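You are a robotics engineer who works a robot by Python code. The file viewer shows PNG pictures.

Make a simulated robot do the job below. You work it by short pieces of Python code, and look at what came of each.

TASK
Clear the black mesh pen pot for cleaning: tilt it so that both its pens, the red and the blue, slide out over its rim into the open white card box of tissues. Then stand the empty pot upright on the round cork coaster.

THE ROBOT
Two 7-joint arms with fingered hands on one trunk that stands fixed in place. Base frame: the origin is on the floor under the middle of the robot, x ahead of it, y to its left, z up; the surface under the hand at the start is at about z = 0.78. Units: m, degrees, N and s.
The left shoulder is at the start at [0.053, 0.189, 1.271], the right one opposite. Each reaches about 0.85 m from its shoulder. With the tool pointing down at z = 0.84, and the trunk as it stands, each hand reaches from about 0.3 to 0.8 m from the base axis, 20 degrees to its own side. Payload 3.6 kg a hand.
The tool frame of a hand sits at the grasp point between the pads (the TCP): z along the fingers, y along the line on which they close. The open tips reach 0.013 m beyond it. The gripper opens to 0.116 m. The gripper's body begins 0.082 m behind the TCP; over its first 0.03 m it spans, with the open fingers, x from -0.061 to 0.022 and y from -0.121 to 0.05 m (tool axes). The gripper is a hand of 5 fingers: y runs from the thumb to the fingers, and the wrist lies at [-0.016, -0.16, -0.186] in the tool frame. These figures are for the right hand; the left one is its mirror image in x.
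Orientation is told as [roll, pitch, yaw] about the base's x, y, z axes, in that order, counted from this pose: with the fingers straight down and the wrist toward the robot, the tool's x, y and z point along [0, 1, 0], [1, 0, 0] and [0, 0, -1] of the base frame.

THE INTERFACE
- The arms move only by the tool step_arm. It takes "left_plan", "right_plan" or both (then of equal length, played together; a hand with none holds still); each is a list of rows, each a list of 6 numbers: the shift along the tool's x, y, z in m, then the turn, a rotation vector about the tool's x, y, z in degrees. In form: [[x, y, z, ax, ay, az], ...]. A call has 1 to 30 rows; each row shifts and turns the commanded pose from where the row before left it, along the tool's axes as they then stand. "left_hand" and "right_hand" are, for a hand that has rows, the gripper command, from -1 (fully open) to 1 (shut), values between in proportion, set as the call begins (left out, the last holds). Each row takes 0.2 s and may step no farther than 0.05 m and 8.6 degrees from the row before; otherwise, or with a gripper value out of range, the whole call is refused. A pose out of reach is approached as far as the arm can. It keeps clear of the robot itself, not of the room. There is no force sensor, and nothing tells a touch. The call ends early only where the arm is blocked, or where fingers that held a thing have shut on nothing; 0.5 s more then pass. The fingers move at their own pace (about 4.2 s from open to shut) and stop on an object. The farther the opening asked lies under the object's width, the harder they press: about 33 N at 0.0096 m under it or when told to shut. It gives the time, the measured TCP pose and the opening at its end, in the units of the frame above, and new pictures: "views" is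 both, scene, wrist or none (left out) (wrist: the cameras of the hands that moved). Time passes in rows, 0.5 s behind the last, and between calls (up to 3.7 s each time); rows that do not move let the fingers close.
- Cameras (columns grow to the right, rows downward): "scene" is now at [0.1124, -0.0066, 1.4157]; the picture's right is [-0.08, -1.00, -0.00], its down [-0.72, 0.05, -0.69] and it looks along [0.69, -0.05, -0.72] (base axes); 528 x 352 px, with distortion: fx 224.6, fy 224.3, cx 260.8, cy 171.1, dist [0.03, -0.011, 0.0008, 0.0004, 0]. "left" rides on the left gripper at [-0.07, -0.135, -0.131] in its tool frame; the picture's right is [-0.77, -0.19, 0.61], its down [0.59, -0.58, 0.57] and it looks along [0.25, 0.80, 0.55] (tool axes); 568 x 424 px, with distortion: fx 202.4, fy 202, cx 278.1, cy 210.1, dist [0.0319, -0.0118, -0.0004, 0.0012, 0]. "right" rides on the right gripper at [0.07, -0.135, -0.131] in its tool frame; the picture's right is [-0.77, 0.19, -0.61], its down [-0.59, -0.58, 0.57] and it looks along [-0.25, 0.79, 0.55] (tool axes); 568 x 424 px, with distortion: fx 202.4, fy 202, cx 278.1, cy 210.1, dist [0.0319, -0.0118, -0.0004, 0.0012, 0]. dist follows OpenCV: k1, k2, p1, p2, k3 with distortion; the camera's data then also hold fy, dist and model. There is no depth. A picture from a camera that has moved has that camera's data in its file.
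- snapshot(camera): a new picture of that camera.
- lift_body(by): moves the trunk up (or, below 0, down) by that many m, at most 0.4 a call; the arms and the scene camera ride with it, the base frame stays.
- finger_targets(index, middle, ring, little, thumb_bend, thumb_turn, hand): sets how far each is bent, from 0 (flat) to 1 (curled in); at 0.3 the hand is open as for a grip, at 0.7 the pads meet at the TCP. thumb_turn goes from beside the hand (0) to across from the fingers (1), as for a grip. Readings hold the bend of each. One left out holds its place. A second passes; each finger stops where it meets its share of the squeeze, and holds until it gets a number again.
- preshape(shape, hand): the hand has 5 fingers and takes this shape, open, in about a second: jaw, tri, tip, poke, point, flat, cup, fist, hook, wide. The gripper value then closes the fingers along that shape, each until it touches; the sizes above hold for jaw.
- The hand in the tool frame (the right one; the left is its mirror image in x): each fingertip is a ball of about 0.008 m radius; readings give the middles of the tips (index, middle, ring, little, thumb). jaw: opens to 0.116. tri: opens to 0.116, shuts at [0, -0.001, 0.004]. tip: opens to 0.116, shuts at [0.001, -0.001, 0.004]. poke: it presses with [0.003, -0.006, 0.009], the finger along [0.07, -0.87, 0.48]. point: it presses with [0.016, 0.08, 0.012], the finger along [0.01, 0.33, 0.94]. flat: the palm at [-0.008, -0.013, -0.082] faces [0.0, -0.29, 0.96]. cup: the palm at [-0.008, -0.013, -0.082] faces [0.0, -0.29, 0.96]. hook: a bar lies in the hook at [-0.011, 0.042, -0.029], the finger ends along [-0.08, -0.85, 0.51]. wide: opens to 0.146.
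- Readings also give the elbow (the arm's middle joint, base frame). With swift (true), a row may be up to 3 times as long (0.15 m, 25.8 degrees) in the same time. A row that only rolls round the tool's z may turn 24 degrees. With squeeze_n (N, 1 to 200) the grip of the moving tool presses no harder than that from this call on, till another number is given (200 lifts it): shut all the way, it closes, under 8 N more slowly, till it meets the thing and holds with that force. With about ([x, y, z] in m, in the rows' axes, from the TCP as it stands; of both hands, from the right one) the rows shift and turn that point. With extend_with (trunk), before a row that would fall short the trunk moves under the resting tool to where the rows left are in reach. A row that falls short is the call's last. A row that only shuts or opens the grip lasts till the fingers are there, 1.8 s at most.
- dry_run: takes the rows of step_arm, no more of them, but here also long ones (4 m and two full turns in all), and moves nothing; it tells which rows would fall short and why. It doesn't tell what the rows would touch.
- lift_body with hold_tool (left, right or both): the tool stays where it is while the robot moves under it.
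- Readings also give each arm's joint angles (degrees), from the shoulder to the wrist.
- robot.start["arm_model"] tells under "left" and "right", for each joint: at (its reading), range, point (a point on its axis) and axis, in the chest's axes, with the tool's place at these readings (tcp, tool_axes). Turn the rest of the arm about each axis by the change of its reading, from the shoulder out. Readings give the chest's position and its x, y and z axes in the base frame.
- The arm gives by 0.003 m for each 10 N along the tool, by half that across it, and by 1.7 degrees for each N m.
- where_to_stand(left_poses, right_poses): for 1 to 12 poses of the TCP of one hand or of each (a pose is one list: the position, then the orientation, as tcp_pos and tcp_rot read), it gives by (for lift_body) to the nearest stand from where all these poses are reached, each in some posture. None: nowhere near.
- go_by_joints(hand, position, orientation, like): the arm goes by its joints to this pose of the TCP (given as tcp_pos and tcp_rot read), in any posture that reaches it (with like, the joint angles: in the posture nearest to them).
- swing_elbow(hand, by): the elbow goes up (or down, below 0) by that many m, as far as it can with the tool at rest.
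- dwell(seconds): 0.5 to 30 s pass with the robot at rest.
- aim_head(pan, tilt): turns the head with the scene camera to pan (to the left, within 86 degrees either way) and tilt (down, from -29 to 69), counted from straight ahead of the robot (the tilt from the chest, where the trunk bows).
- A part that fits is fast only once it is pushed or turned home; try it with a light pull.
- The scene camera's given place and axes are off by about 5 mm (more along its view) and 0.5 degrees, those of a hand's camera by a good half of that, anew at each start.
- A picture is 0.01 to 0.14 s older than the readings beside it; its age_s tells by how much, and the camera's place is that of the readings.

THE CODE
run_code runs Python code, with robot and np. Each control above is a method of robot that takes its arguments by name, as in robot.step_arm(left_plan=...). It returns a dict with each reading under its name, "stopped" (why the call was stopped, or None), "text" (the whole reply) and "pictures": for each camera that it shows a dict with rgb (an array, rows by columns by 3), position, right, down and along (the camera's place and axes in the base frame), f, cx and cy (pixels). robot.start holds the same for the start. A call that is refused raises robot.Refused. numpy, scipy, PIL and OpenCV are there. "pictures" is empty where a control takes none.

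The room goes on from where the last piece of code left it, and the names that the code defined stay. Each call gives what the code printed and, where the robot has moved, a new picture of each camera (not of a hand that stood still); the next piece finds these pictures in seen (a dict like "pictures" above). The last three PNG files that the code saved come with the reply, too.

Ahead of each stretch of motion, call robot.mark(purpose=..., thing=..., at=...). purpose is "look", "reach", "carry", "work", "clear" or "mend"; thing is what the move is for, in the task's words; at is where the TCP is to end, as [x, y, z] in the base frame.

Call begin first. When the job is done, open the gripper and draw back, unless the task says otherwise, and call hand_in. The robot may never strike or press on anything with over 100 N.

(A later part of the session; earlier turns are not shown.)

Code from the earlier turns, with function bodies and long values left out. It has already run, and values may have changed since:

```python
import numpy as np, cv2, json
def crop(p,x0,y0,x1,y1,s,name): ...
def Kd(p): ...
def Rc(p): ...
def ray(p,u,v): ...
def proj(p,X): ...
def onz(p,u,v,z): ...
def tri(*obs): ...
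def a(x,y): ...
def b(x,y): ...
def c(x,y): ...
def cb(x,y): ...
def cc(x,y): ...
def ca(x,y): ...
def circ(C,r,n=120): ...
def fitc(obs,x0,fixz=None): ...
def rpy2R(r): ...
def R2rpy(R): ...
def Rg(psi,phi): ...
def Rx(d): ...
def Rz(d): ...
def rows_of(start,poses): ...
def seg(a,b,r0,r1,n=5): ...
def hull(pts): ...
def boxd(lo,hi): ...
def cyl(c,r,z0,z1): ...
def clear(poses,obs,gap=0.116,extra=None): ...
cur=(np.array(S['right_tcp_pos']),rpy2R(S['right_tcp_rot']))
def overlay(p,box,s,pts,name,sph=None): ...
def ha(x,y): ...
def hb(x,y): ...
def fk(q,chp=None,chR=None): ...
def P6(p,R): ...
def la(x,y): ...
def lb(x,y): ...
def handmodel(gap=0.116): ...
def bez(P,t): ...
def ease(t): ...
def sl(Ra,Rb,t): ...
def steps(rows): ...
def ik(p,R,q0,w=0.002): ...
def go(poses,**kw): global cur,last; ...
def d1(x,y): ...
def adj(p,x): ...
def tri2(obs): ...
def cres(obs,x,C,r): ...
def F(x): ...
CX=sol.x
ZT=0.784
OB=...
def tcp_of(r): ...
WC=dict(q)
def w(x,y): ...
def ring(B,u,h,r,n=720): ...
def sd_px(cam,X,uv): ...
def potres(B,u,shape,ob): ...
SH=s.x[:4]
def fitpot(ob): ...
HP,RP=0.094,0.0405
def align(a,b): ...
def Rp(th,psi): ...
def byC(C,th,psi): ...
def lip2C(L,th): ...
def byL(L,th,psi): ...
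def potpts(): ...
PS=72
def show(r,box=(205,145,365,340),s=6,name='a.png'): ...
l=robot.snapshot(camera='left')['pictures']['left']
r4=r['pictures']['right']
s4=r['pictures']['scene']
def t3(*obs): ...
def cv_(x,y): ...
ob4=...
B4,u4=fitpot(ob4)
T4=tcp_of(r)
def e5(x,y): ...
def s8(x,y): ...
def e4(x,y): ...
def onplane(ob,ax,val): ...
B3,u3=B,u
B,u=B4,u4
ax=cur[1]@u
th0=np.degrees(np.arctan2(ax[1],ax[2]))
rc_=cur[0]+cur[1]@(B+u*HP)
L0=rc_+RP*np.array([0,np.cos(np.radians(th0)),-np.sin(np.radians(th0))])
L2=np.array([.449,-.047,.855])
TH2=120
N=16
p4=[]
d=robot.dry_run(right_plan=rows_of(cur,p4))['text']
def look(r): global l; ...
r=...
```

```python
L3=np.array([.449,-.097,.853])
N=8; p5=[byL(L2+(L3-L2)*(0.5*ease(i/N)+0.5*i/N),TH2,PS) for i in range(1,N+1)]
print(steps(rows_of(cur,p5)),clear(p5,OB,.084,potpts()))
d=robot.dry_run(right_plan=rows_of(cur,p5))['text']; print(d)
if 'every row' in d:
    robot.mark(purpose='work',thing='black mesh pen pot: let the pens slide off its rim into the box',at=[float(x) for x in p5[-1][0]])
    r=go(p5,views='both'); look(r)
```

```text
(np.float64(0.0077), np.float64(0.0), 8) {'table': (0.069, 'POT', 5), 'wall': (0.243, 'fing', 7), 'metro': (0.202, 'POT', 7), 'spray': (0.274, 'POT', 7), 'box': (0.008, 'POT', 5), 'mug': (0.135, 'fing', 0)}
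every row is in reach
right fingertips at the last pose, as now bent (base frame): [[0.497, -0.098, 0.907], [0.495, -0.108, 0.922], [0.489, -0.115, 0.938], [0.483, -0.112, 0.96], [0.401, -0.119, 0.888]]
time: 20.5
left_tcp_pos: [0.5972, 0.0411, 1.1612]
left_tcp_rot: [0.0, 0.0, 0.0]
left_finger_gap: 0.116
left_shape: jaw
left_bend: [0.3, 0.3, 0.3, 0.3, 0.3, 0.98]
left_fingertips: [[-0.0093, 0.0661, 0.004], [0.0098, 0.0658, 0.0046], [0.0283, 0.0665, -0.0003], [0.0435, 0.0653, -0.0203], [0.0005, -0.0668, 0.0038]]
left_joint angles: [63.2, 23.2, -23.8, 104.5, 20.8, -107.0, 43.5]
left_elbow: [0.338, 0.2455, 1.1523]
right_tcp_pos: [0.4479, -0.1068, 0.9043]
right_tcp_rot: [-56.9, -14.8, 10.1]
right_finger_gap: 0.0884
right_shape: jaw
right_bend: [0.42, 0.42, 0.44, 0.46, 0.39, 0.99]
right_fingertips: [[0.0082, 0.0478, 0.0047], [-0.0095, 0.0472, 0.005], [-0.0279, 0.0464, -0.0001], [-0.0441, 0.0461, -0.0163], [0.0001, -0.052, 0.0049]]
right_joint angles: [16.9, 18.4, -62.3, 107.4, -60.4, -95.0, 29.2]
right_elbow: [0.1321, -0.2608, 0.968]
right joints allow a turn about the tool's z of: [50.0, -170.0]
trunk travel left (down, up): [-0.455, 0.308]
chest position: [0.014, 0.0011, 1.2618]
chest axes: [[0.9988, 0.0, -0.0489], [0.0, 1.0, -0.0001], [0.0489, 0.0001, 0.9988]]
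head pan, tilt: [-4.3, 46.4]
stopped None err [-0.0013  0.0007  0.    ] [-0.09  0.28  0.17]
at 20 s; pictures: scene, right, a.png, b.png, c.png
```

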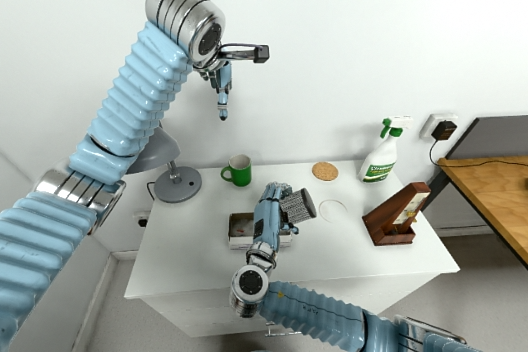

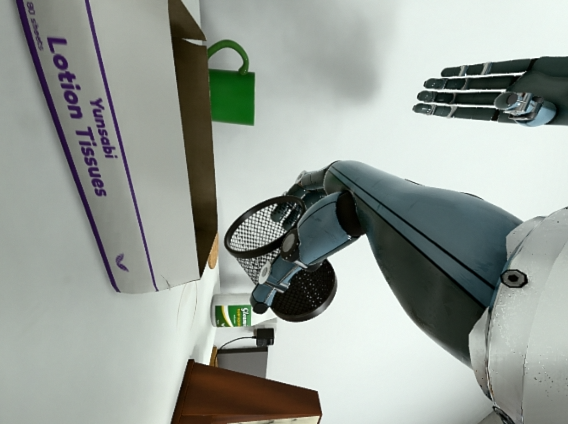

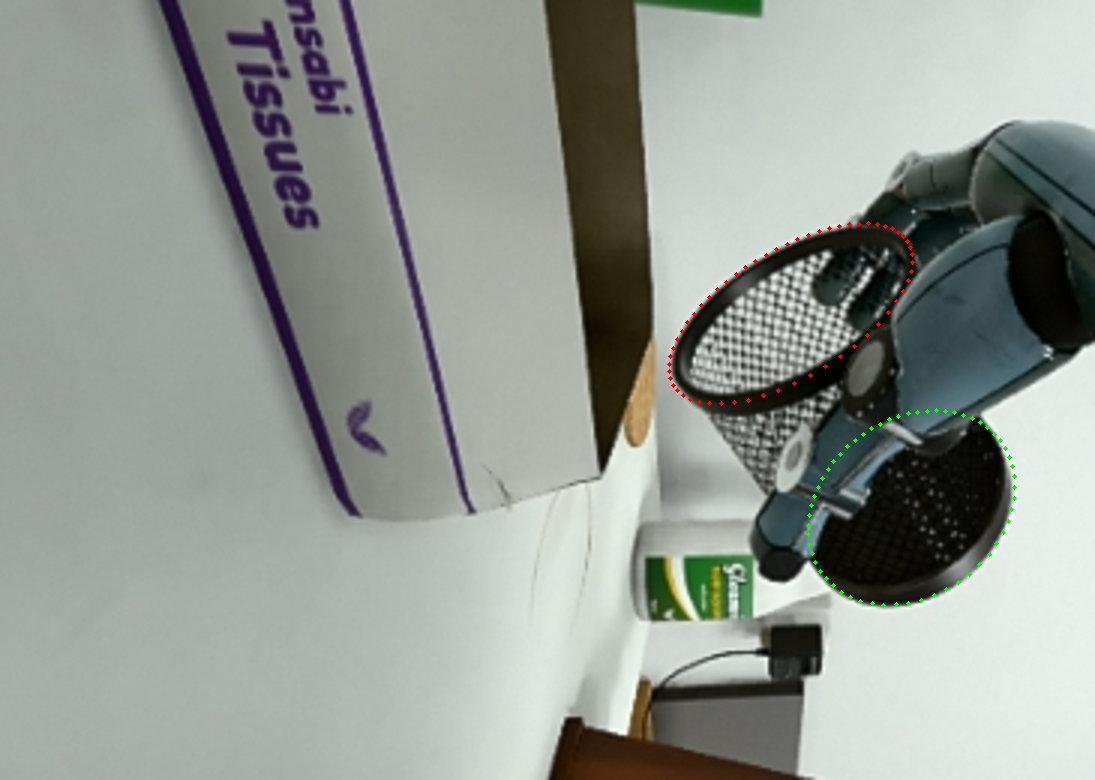

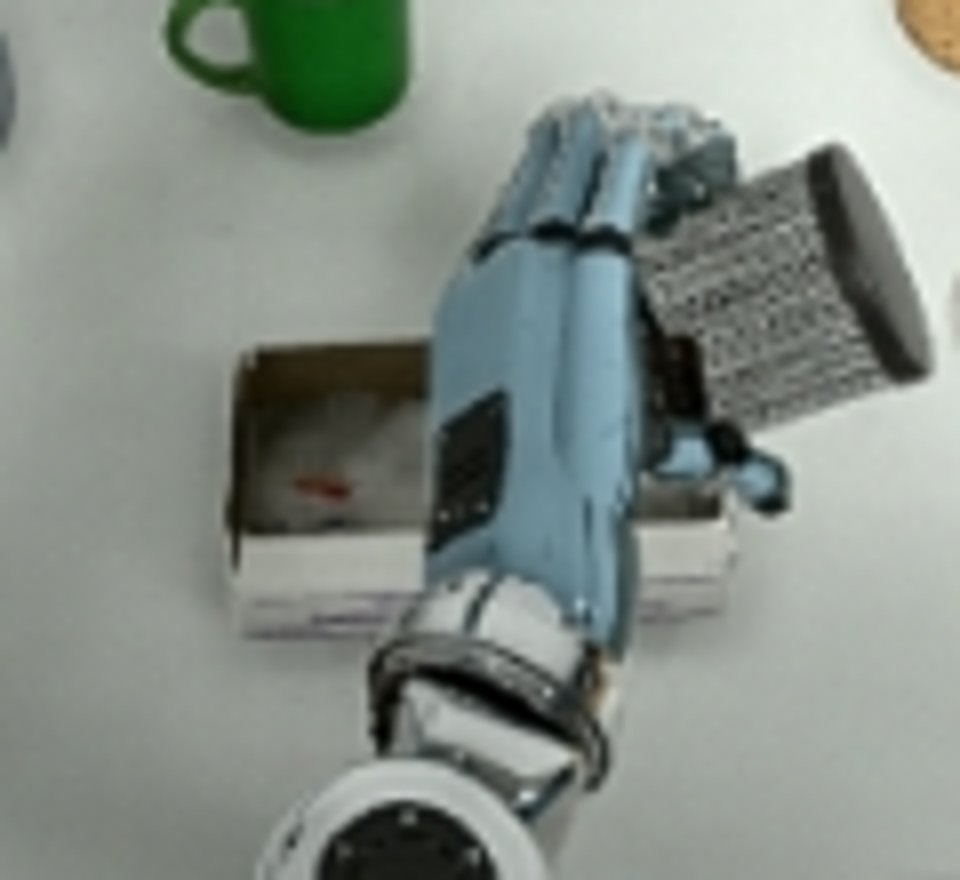

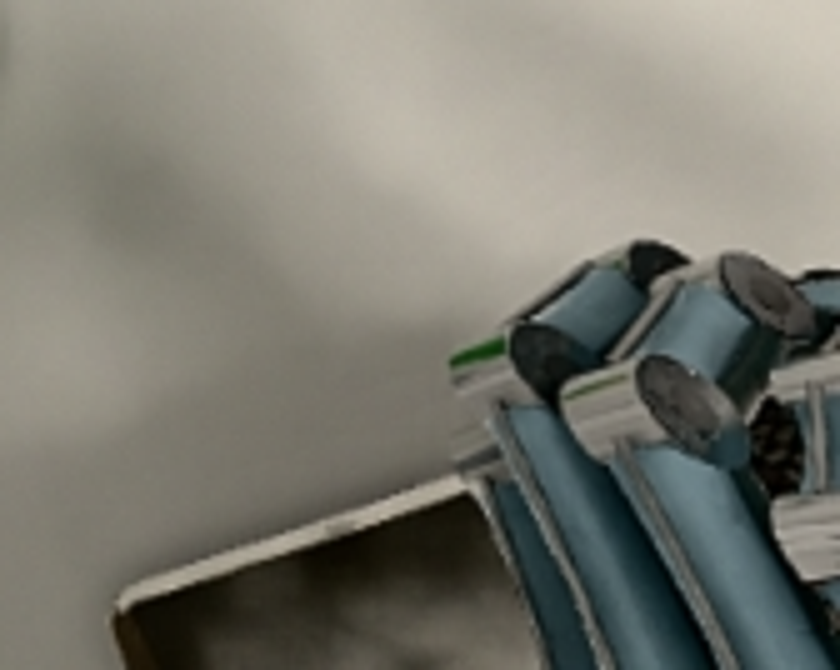

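```python
Cc=cur[0]+cur[1]@(B+u*HP/2)
ZC=0.789
CO=np.array([.6995,-.3025,ZC+HP/2])
for PF in (18,22,26,30):
    N=30; p6=[]
    for i in range(1,N+1):
        t=i/N; s_=0.6*ease(t)+0.4*t
        k=np.clip(t/.85,0,1); k=0.6*ease(k)+0.4*k
        p6.append(byC(bez([Cc,Cc+[.02,-.03,.05],(.66,-.27,.93),CO+[-.003,.002,.022]],s_),TH2*(1-k),PS+(PF-PS)*k))
    fin=byC(CO,0,PF)
    print(PF,steps(rows_of(cur,p6)),clear(p6,OB,.084,potpts()),'\n  open',clear([fin],OB,.116))
    print(robot.dry_run(right_plan=rows_of(cur,p6[1:]+[fin]))['text'])
    q=np.array(last['right_joint angles'])
    for p,R in p6+[fin]: q=ik(p,R,q)
    print(q.round(0),fk(q)[2][[3,5]].round(3).tolist())
```

```text
18 (np.float64(0.018), np.float64(6.7), 30) {'table': (0.027, 'POT', 29), 'wall': (0.02, 'POT', 29), 'metro': (0.069, 'palm', 20), 'spray': (0.026, 'fing', 29), 'box': (0.011, 'POT', 0), 'mug': (0.154, 'fing', 0)} 
  open {'table': (0.019, 'fing', 0), 'wall': (0.019, 'fing', 0), 'metro': (0.07, 'palm', 0), 'spray': (0.017, 'fing', 0), 'box': (0.046, 'wrist', 0), 'mug': (0.188, 'cam', 0)}
every row is in reach
right fingertips at the last pose, as now bent (base frame): [[0.722, -0.344, 0.853], [0.715, -0.346, 0.837], [0.703, -0.348, 0.823], [0.683, -0.355, 0.815], [0.688, -0.25, 0.845]]
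[ 31.  17. -20.  53. -55. -45. 165.] [[0.217, -0.254, 1.01], [0.484, -0.203, 0.911]]
22 (np.float64(0.018), np.float64(6.62), 30) {'table': (0.027, 'POT', 29), 'wall': (0.02, 'POT', 29), 'metro': (0.067, 'palm', 29), 'spray': (0.024, 'fing', 29), 'box': (0.011, 'POT', 0), 'mug': (0.154, 'fing', 0)} 
  open {'table': (0.019, 'fing', 0), 'wall': (0.014, 'fing', 0), 'metro': (0.067, 'palm', 0), 'spray': (0.015, 'fing', 0), 'box': (0.059, 'wrist', 0), 'mug': (0.199, 'cam', 0)}
every row is in reach
right fingertips at the last pose, as now bent (base frame): [[0.725, -0.342, 0.853], [0.718, -0.345, 0.837], [0.706, -0.348, 0.823], [0.686, -0.356, 0.815], [0.685, -0.251, 0.845]]
[ 29.  18. -18.  55. -56. -40. 163.] [[0.208, -0.262, 1.006], [0.478, -0.218, 0.911]]
26 (np.float64(0.018), np.float64(6.55), 30) {'table': (0.027, 'POT', 29), 'wall': (0.02, 'POT', 29), 'metro': (0.064, 'palm', 27), 'spray': (0.021, 'fing', 29), 'box': (0.011, 'POT', 0), 'mug': (0.153, 'fing', 0)} 
  open {'table': (0.019, 'fing', 0), 'wall': (0.01, 'fing', 0), 'metro': (0.064, 'wrist', 0), 'spray': (0.013, 'fing', 0), 'box': (0.072, 'wrist', 0), 'mug': (0.208, 'thumb', 0)}
every row is in reach
right fingertips at the last pose, as now bent (base frame): [[0.728, -0.34, 0.853], [0.721, -0.344, 0.837], [0.71, -0.348, 0.823], [0.691, -0.357, 0.815], [0.681, -0.252, 0.844]]
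[ 28.  18. -15.  56. -56. -34. 160.] [[0.2, -0.268, 1.003], [0.472, -0.234, 0.911]]
30 (np.float64(0.018), np.float64(6.48), 30) {'table': (0.027, 'POT', 29), 'wall': (0.019, 'fing', 29), 'metro': (0.06, 'wrist', 29), 'spray': (0.018, 'fing', 29), 'box': (0.011, 'POT', 0), 'mug': (0.153, 'fing', 0)} 
  open {'table': (0.019, 'fing', 0), 'wall': (0.006, 'fing', 0), 'metro': (0.055, 'wrist', 0), 'spray': (0.01, 'fing', 0), 'box': (0.086, 'wrist', 0), 'mug': (0.21, 'thumb', 0)}
every row is in reach
right fingertips at the last pose, as now bent (base frame): [[0.731, -0.338, 0.853], [0.725, -0.342, 0.837], [0.713, -0.347, 0.823], [0.695, -0.358, 0.815], [0.678, -0.253, 0.845]]
[ 26.  18. -11.  57. -56. -27. 156.] [[0.193, -0.269, 0.999], [0.468, -0.25, 0.911]]
at 20 s; pictures: scene
```

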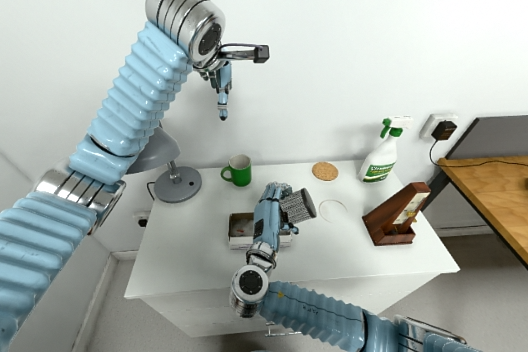

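```python
PF=21; N=30; p6=[]
for i in range(1,N+1):
    t=i/N; s_=0.6*ease(t)+0.4*t
    k=np.clip(t/.85,0,1); k=0.6*ease(k)+0.4*k
    p6.append(byC(bez([Cc,Cc+[.02,-.03,.05],(.66,-.27,.93),CO+[-.003,.002,.022]],s_),TH2*(1-k),PS+(PF-PS)*k))
robot.mark(purpose='carry',thing='empty pen pot to the round cork coaster',at=[float(x) for x in byC(CO,0,PF)[0]])
r=go(p6,views='both')
def look2(r):
    global r5,l
    r5=r['pictures']['right']; r5['id']=1; T=tcp_of(r)
    rg=lambda h,rr:ring(B,u,h,rr,60)@T[1].T+T[0]
    ov=[(rg(SH[0],SH[2]),(255,0,0)),(rg(.001,SH[3]),(0,255,0)),(circ((.700,-.3027,.7884),.05,60),(0,0,255))]
    overlay(adj(r5,CX),(205,145,385,360),6,ov,'a.png')
    crop(r['pictures']['scene'],210,110,430,270,6,'b.png')
    l=robot.snapshot(camera='left')['pictures']['left']; l['id']=2; overlay(adj(l,CX),(460,140,568,260),9,ov,'c.png')
look2(r)
```

```text
time: 27.0
left_tcp_pos: [0.5974, 0.0408, 1.1612]
left_tcp_rot: [0.0, 0.0, 0.0]
left_finger_gap: 0.116
left_shape: jaw
left_bend: [0.3, 0.3, 0.3, 0.3, 0.3, 0.98]
left_fingertips: [[-0.0093, 0.0661, 0.004], [0.0098, 0.0658, 0.0046], [0.0283, 0.0665, -0.0003], [0.0435, 0.0653, -0.0203], [0.0005, -0.0668, 0.0038]]
left_joint angles: [63.2, 23.2, -23.8, 104.5, 20.8, -107.0, 43.5]
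left_elbow: [0.338, 0.2455, 1.1523]
right_tcp_pos: [0.6973, -0.298, 0.8708]
right_tcp_rot: [64.6, -0.8, -69.0]
right_finger_gap: 0.0884
right_shape: jaw
right_bend: [0.42, 0.42, 0.44, 0.46, 0.39, 0.99]
right_fingertips: [[0.0082, 0.0478, 0.0047], [-0.0095, 0.0472, 0.005], [-0.0279, 0.0464, -0.0001], [-0.0441, 0.0461, -0.0163], [0.0001, -0.052, 0.0049]]
right_joint angles: [27.4, 18.0, -17.2, 62.5, -51.0, -43.5, 155.2]
right_elbow: [0.2009, -0.2649, 1.0021]
right joints allow a turn about the tool's z of: [100.0, -10.0]
trunk travel left (down, up): [-0.455, 0.308]
chest position: [0.0142, 0.0008, 1.2621]
chest axes: [[0.9988, 0.0, -0.049], [0.0, 1.0, 0.0002], [0.049, -0.0002, 0.9988]]
head pan, tilt: [-4.3, 46.4]
stopped None err [-0.0004  0.0018  0.0005] [ 0.   -0.02 -0.02]
at 27 s; pictures: scene, right, a.png, b.png, c.png
```

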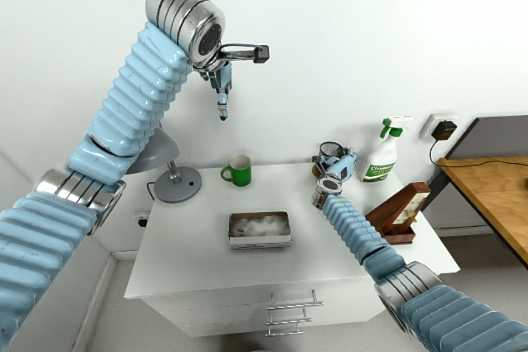

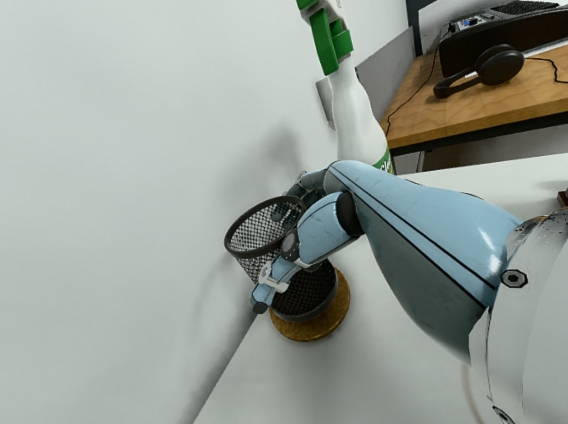

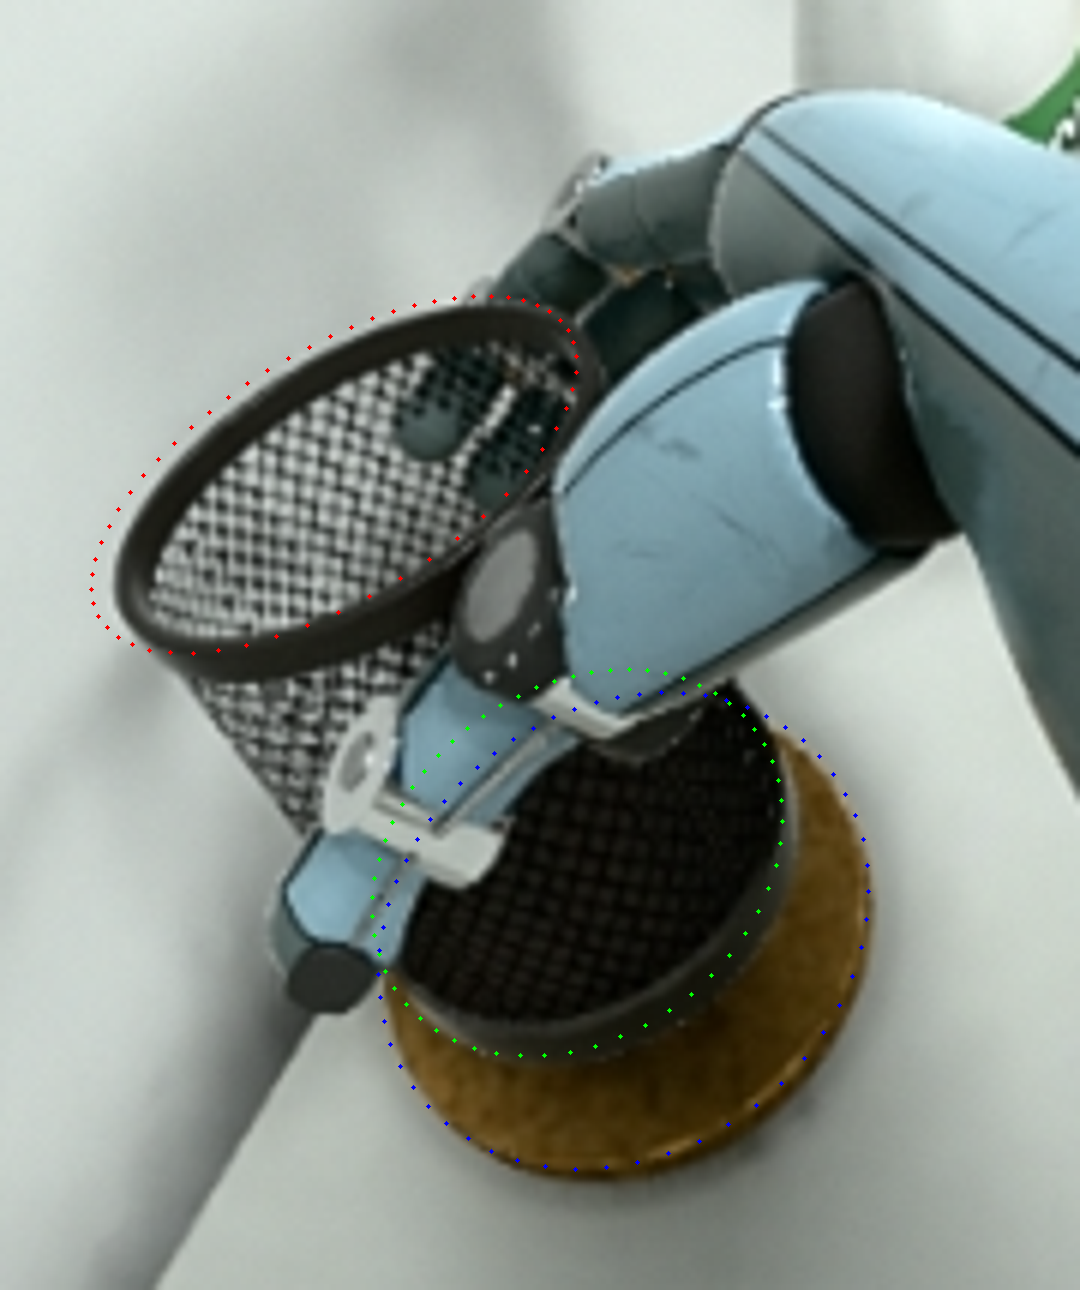

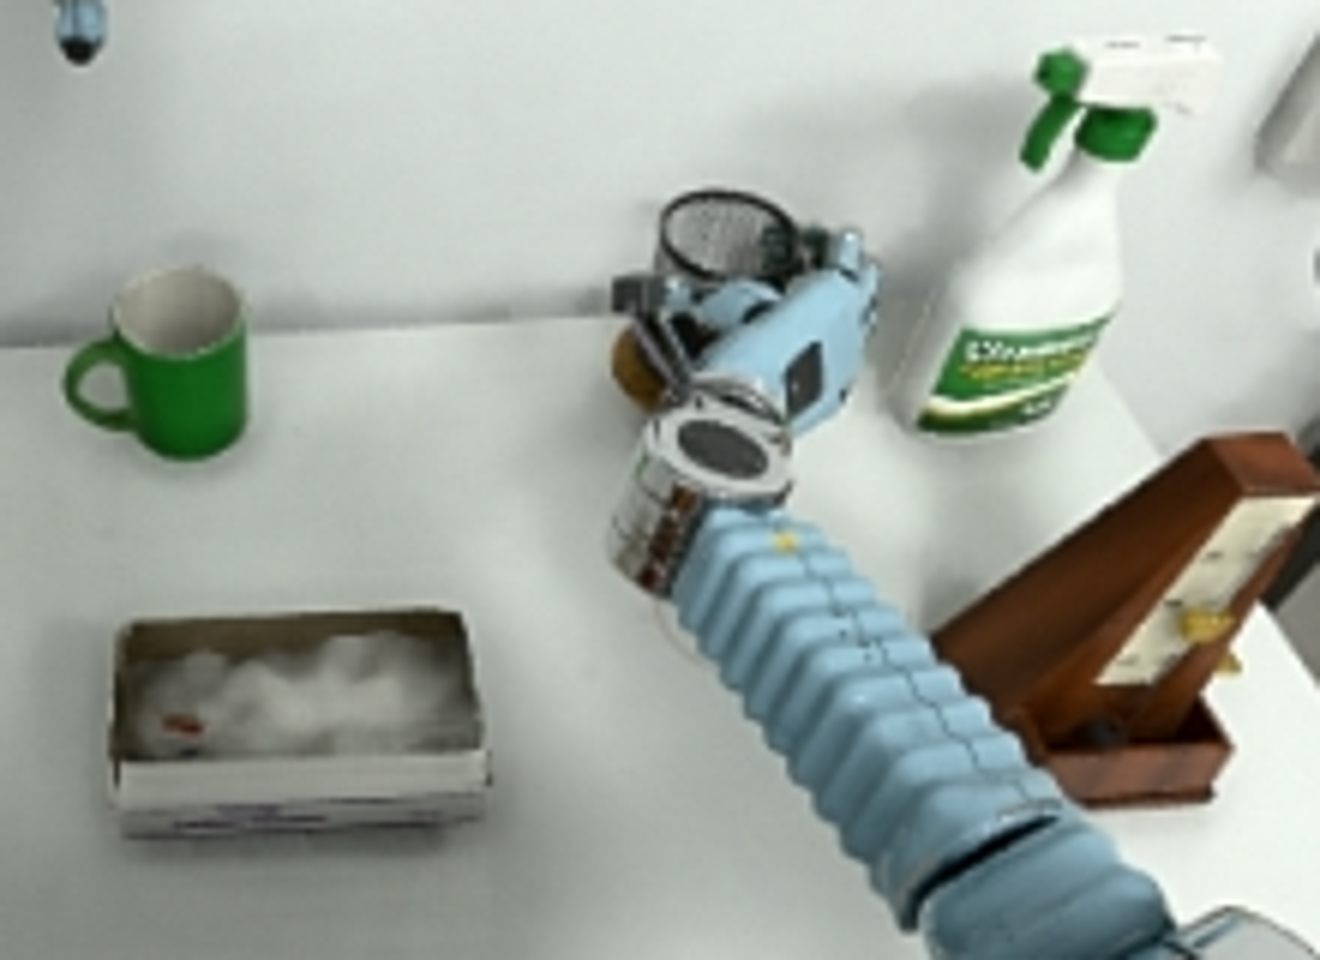

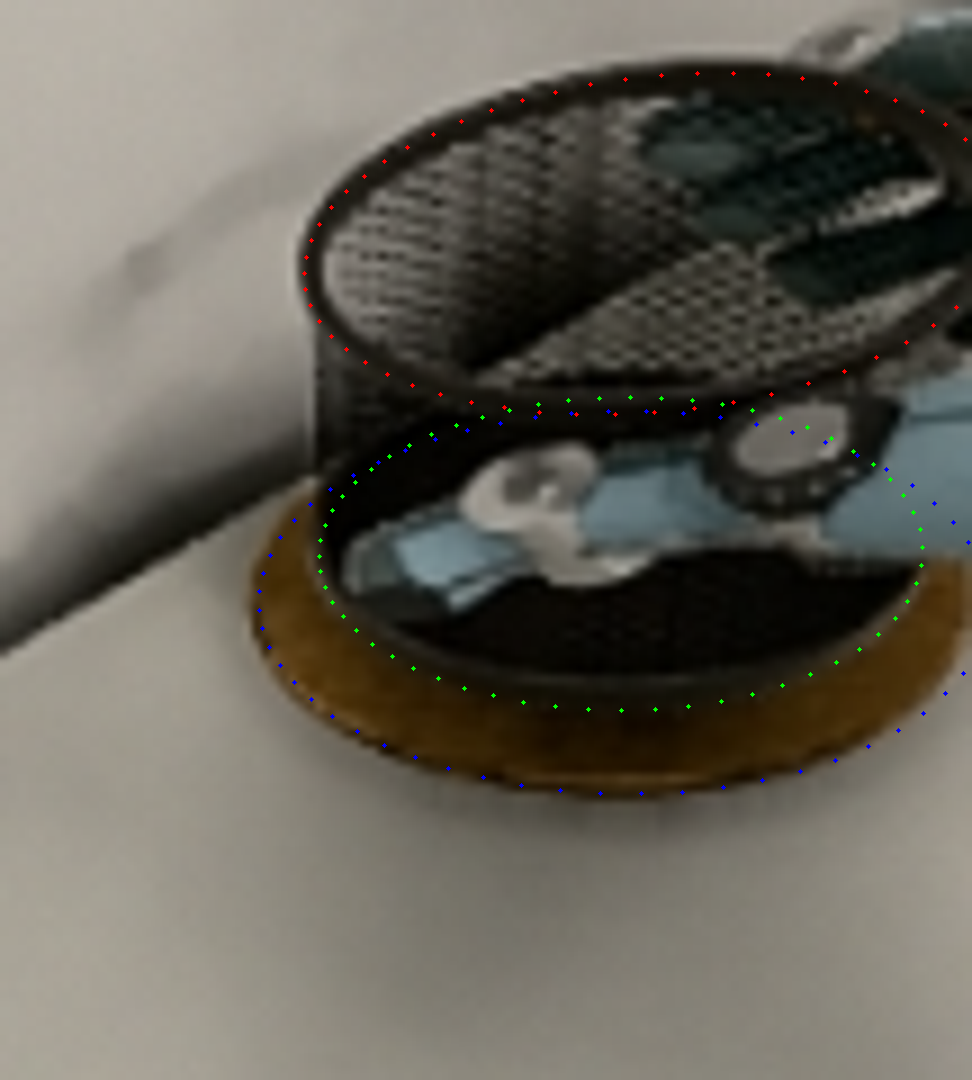

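```python
ob5=[[(115,590),(135,528),(190,458),(240,410),(330,352),(385,325),(500,303),(560,320)],[(165,665),(230,683),(320,661),(400,624)],[(395,965),(450,1030),(510,1058),(570,1062),(650,1040),(730,985),(780,915),(800,830),(785,750)]]
B5,u5=fitpot(ob5); print('base by cmd',cur[0]+cur[1]@B5,'axis',cur[1]@u5)
def camcmd():
    q=dict(WC); q['position']=cur[0]+cur[1]@WC['position']; q['right'],q['down'],q['along']=(cur[1]@Rc(WC)).T; return q
for q in (camcmd(),adj(r5,CX)):
    bot=[(q,*w(*x)) for x in [(460,1137),(520,1168),(600,1181),(680,1166),(740,1135),(810,1065),(855,985)]]
    top=[(q,*w(*x)) for x in [(386,1000),(400,1060),(650,1159),(715,1130),(778,1078),(866,900),(845,800),(800,742)]]
    print(q['position'].round(4),fitc(bot,[.7,-.3,.78,.05],.7844)[0],[fitc(top,[.7,-.3,.78,.05],z)[0] for z in (.788,.790,.792)])
```

```text
B [-0.0556 -0.0004  0.0248] u [ 0.908  0.027 -0.418] tilt [ 1.3 -1.4] rms 0.38
base by cmd [ 0.696457   -0.30072966  0.80939486] axis [ 0.01608182 -0.00788333  0.9998396 ]
[ 0.5663 -0.2038  0.9874] [ 0.7026 -0.3025  0.78    0.0486] [array([ 0.7031, -0.3039,  0.78  ,  0.0495]), array([ 0.7017, -0.3029,  0.78  ,  0.049 ]), array([ 0.7004, -0.3019,  0.78  ,  0.0485])]
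[ 0.5637 -0.2023  0.9866] [ 0.6993 -0.3012  0.7783  0.0484] [array([ 0.6999, -0.3027,  0.78  ,  0.0493]), array([ 0.6985, -0.3017,  0.7882,  0.0488]), array([ 0.6971, -0.3007,  0.7802,  0.0483])]
at 27 s; pictures: none, as the robot has not moved
```

```python
B=(B3+B4+2*B5)/4; u=u3+u4+2*u5; u/=np.linalg.norm(u)
fin=byC([.700,-.3027,.788+HP/2],0,PF)
p7=[(cur[0]+(fin[0]-cur[0])*t,sl(cur[1],fin[1],min(1,t*1.3))) for t in (.25,.55,.78,.92,1)]
print(fin[0],steps(rows_of(cur,p7)))
d=robot.dry_run(right_plan=rows_of(cur,p7))['text']; print(d)
if 'every row' in d:
    r=go(p7,views='both'); look2(r)
```

```text
[ 0.7006753  -0.30142164  0.8482737 ] (np.float64(0.0067), np.float64(0.37), 5)
every row is in reach
right fingertips at the last pose, as now bent (base frame): [[0.725, -0.342, 0.854], [0.718, -0.345, 0.837], [0.706, -0.348, 0.823], [0.686, -0.356, 0.815], [0.686, -0.25, 0.845]]
time: 28.3
left_tcp_pos: [0.5951, 0.0408, 1.1622]
left_tcp_rot: [0.0, -0.1, 0.0]
left_finger_gap: 0.116
left_shape: jaw
left_bend: [0.3, 0.3, 0.3, 0.3, 0.3, 0.98]
left_fingertips: [[-0.0093, 0.0661, 0.004], [0.0098, 0.0658, 0.0046], [0.0283, 0.0665, -0.0003], [0.0435, 0.0653, -0.0203], [0.0005, -0.0668, 0.0038]]
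left_joint angles: [63.2, 23.2, -23.8, 104.5, 20.8, -107.0, 43.5]
left_elbow: [0.3352, 0.2443, 1.1523]
right_tcp_pos: [0.6998, -0.299, 0.8505]
right_tcp_rot: [65.6, -1.5, -68.8]
right_finger_gap: 0.0884
right_shape: jaw
right_bend: [0.42, 0.42, 0.44, 0.46, 0.39, 0.98]
right_fingertips: [[0.0082, 0.0478, 0.0047], [-0.0095, 0.0472, 0.005], [-0.0279, 0.0464, -0.0001], [-0.0441, 0.0461, -0.0163], [0.0001, -0.052, 0.0049]]
right_joint angles: [29.4, 16.8, -18.0, 54.2, -58.6, -40.6, 164.9]
right_elbow: [0.2094, -0.254, 1.004]
right joints allow a turn about the tool's z of: [90.0, 0.0]
trunk travel left (down, up): [-0.455, 0.308]
chest position: [0.0147, 0.0002, 1.2621]
chest axes: [[0.9989, -0.0001, -0.0478], [0.0001, 1.0, -0.0003], [0.0478, 0.0003, 0.9989]]
head pan, tilt: [-4.3, 46.4]
stopped None err [-0.0009  0.0024  0.0022] [-0.29 -0.25  0.19]
at 28 s; pictures: scene, right, a.png, b.png, c.png
```

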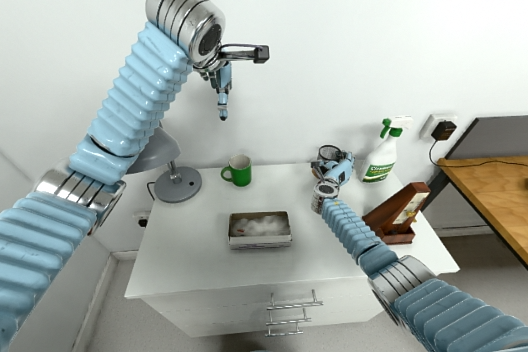

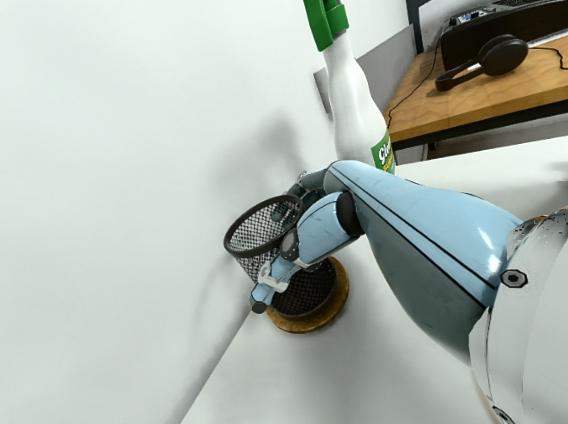

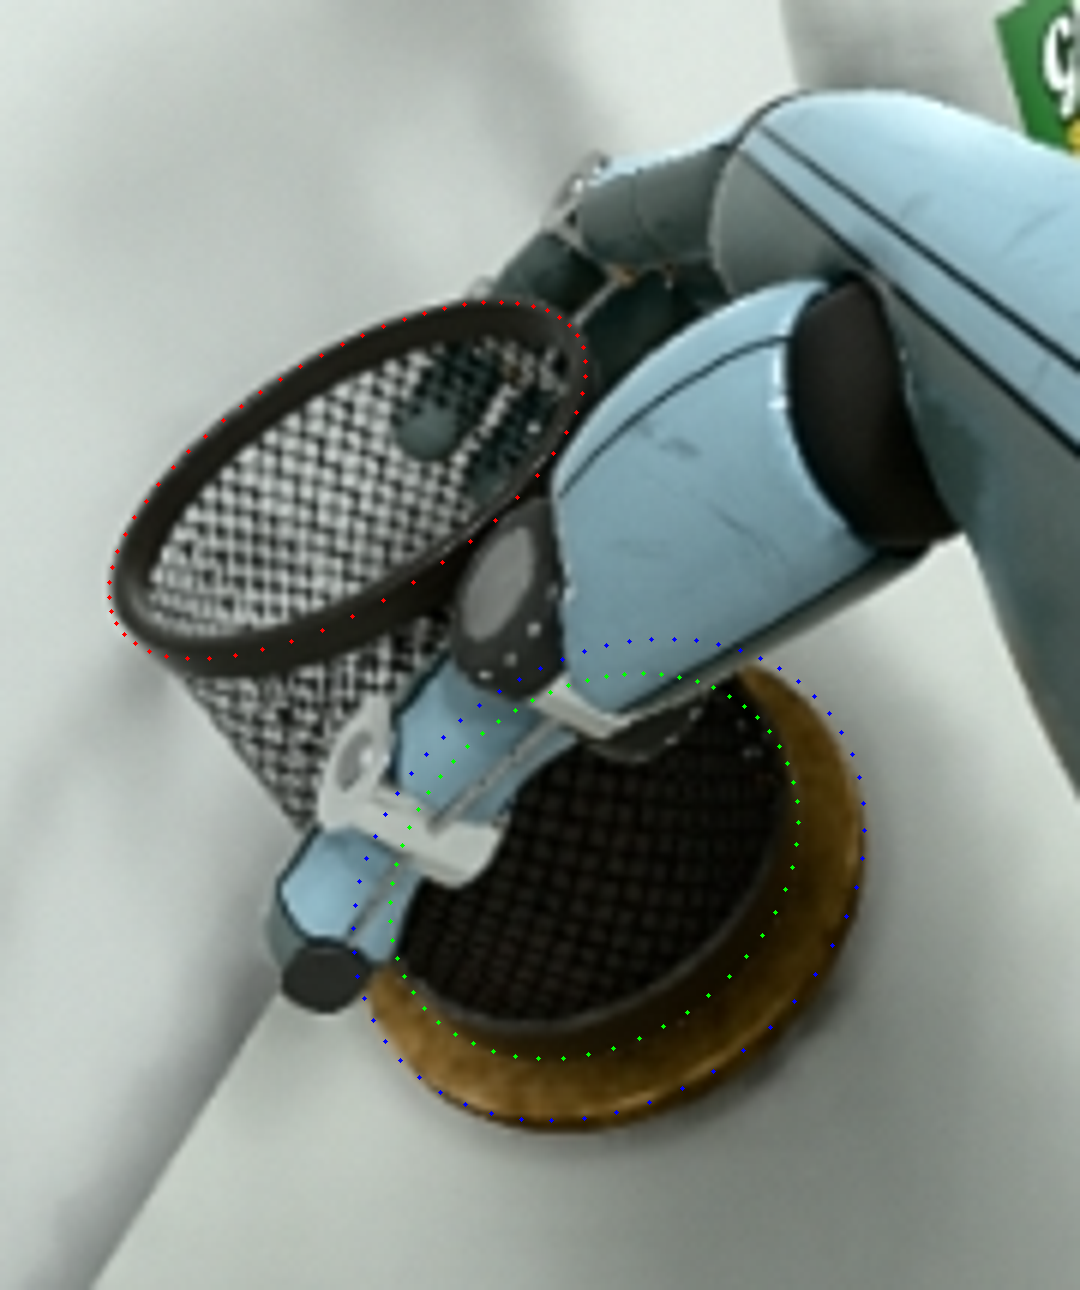

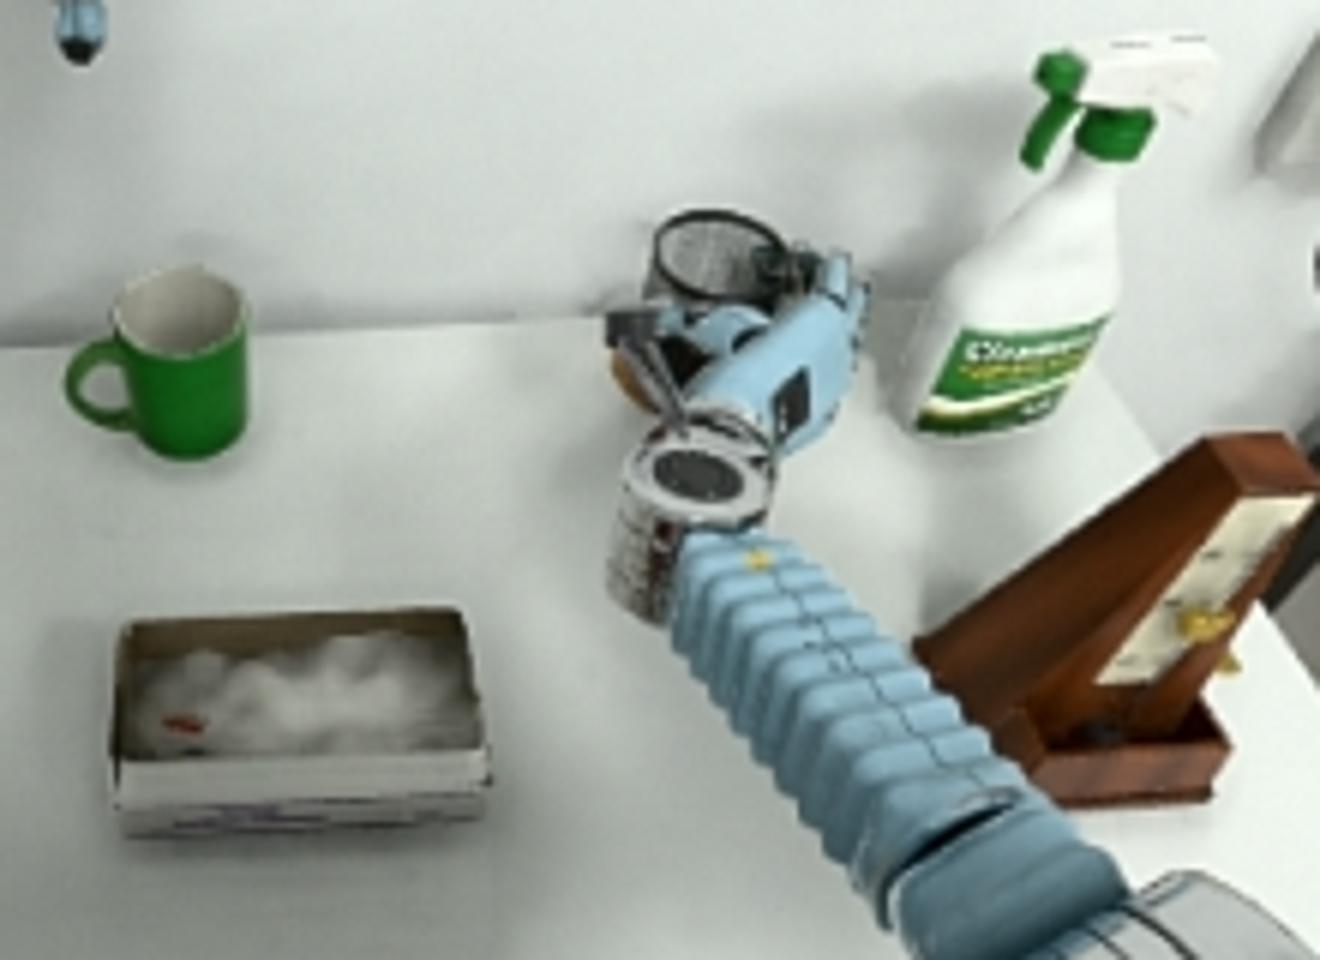

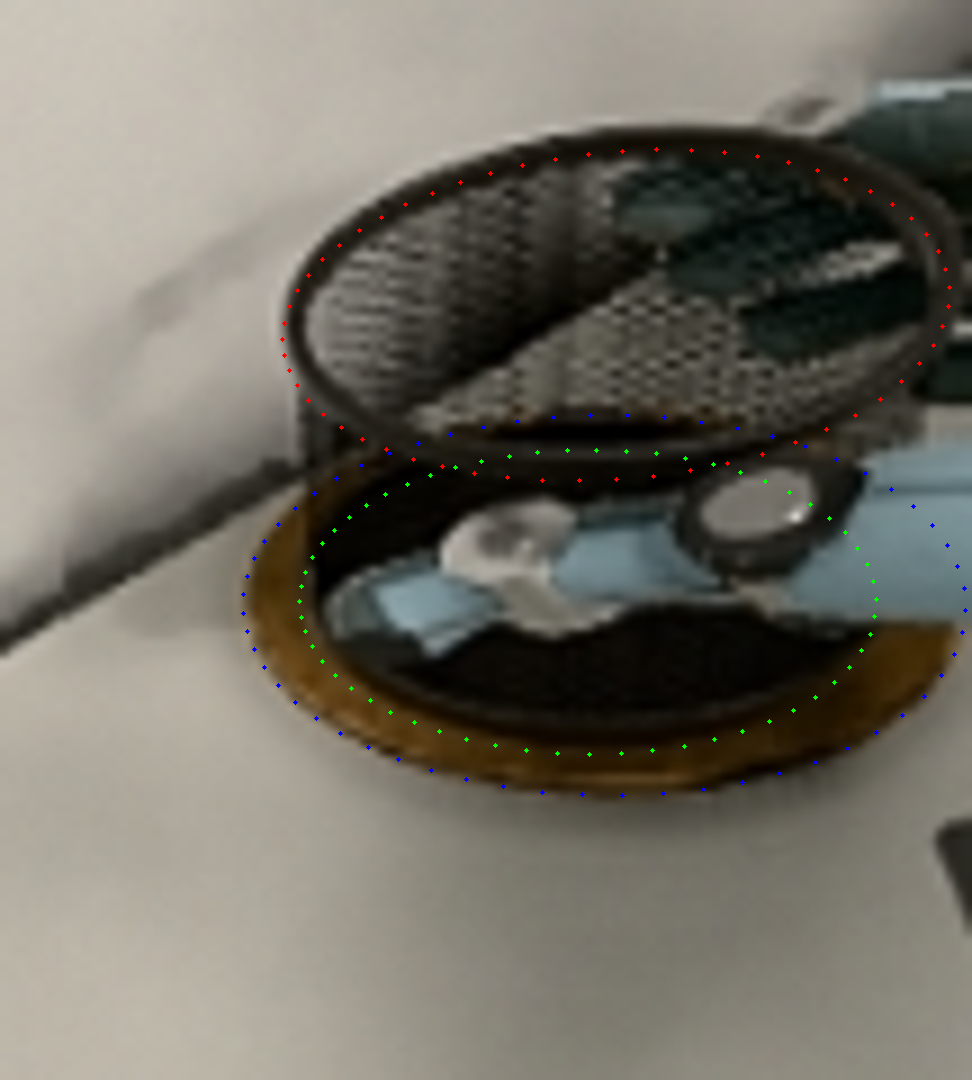

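```python
POT=dict(pot=cyl((.700,-.302),.041,ZT,.885))
end=np.array([.575,-.275,.99]); N=14
p8=[(bez([cur[0],cur[0]+[-.05,-.012,.035],end],0.6*ease(i/N)+0.4*i/N),cur[1]) for i in range(1,N+1)]
cl=clear([cur]+p8,{**OB,**POT}); print(cl,steps(rows_of(cur,p8)))
print([clear([p],POT)['pot'][:2] for p in p8[:7]])
d=robot.dry_run(right_plan=rows_of(cur,p8))['text']; print(d)
if 'every row' in d and min(v[0] for v in cl.values())>0.004:
    robot.mark(purpose='clear',thing='black mesh pen pot',at=[float(x) for x in end])
    r=go([cur],right_hand=-1)
    if r['right_finger_gap']>0.11 and not r['stopped']:
        r=go(p8,views='both')
        crop(r['pictures']['scene'],210,110,430,270,6,'b.png')
        l=robot.snapshot(camera='left')['pictures']['left']; crop(l,400,140,568,424,4,'c.png')
        crop(r['pictures']['scene'],215,195,305,260,12,'a.png')
```

```text
{'table': (0.018, 'fing', 0), 'wall': (0.016, 'fing', 0), 'metro': (0.036, 'fing', 12), 'spray': (0.013, 'fing', 4), 'box': (0.053, 'wrist', 0), 'mug': (0.196, 'cam', 0), 'pot': (0.007, 'thumb', 0)} (np.float64(0.0192), np.float64(0.0), 14)
[(0.01, 'thumb'), (0.013, 'thumb'), (0.017, 'fing'), (0.016, 'fing'), (0.015, 'fing'), (0.018, 'fing'), (0.023, 'fing')]
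every row is in reach
right fingertips at the last pose, as now bent (base frame): [[0.599, -0.316, 0.996], [0.592, -0.319, 0.979], [0.58, -0.322, 0.965], [0.56, -0.329, 0.957], [0.56, -0.224, 0.987]]
time: 29.8
left_tcp_pos: [0.5972, 0.041, 1.162]
left_tcp_rot: [0.0, 0.0, 0.0]
left_finger_gap: 0.116
left_shape: jaw
left_bend: [0.3, 0.3, 0.3, 0.3, 0.3, 0.98]
left_fingertips: [[-0.0093, 0.0661, 0.004], [0.0098, 0.0658, 0.0046], [0.0283, 0.0665, -0.0003], [0.0435, 0.0653, -0.0203], [0.0005, -0.0668, 0.0038]]
left_joint angles: [63.2, 23.2, -23.8, 104.5, 20.8, -107.0, 43.4]
left_elbow: [0.3391, 0.2438, 1.1515]
right_tcp_pos: [0.7011, -0.2988, 0.8476]
right_tcp_rot: [65.4, -1.3, -69.0]
right_finger_gap: 0.1164
right_shape: jaw
right_bend: [0.3, 0.3, 0.3, 0.32, 0.3, 0.98]
right_fingertips: [[0.0083, 0.0652, 0.0051], [-0.0095, 0.0656, 0.004], [-0.0279, 0.0654, -0.0004], [-0.0441, 0.0647, -0.018], [0.0003, -0.0654, 0.0043]]
right_joint angles: [29.3, 16.7, -18.1, 54.0, -58.8, -40.6, 165.2]
right_elbow: [0.2094, -0.254, 1.004]
right joints allow a turn about the tool's z of: [90.0, 0.0]
trunk travel left (down, up): [-0.455, 0.308]
chest position: [0.0154, -0.0004, 1.2626]
chest axes: [[0.9988, 0.0001, -0.0488], [-0.0001, 1.0, 0.0001], [0.0488, -0.0001, 0.9988]]
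head pan, tilt: [-4.3, 46.4]
stopped None err [ 0.0004  0.0026 -0.0007] [-0.17  0.01 -0.02]
time: 33.0
left_tcp_pos: [0.597, 0.0408, 1.162]
left_tcp_rot: [0.0, 0.0, 0.0]
left_finger_gap: 0.116
left_shape: jaw
left_bend: [0.3, 0.3, 0.3, 0.3, 0.3, 0.98]
left_fingertips: [[-0.0093, 0.0661, 0.004], [0.0098, 0.0658, 0.0046], [0.0283, 0.0665, -0.0003], [0.0435, 0.0653, -0.0203], [0.0005, -0.0668, 0.0038]]
left_joint angles: [63.2, 23.2, -23.8, 104.5, 20.8, -107.1, 43.4]
left_elbow: [0.3385, 0.2453, 1.1487]
right_tcp_pos: [0.5726, -0.272, 0.9876]
right_tcp_rot: [65.5, -1.2, -69.1]
right_finger_gap: 0.1164
right_shape: jaw
right_bend: [0.3, 0.3, 0.3, 0.32, 0.3, 0.98]
right_fingertips: [[0.0083, 0.0652, 0.0051], [-0.0095, 0.0656, 0.004], [-0.0279, 0.0654, -0.0004], [-0.0441, 0.0647, -0.018], [0.0003, -0.0654, 0.0043]]
right_joint angles: [9.0, 24.0, -17.8, 113.2, -37.1, -67.4, 131.3]
right_elbow: [0.0999, -0.308, 0.9784]
right joints allow a turn about the tool's z of: [80.0, -220.0]
trunk travel left (down, up): [-0.455, 0.308]
chest position: [0.0153, -0.0004, 1.2622]
chest axes: [[0.9988, 0.0, -0.0489], [0.0, 1.0, 0.0], [0.0489, 0.0, 0.9988]]
head pan, tilt: [-4.3, 46.4]
stopped None err [-0.0024  0.003  -0.0024] [-0.04 -0.05 -0.11]
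at 33 s; pictures: scene, right, b.png, c.png, a.png
```

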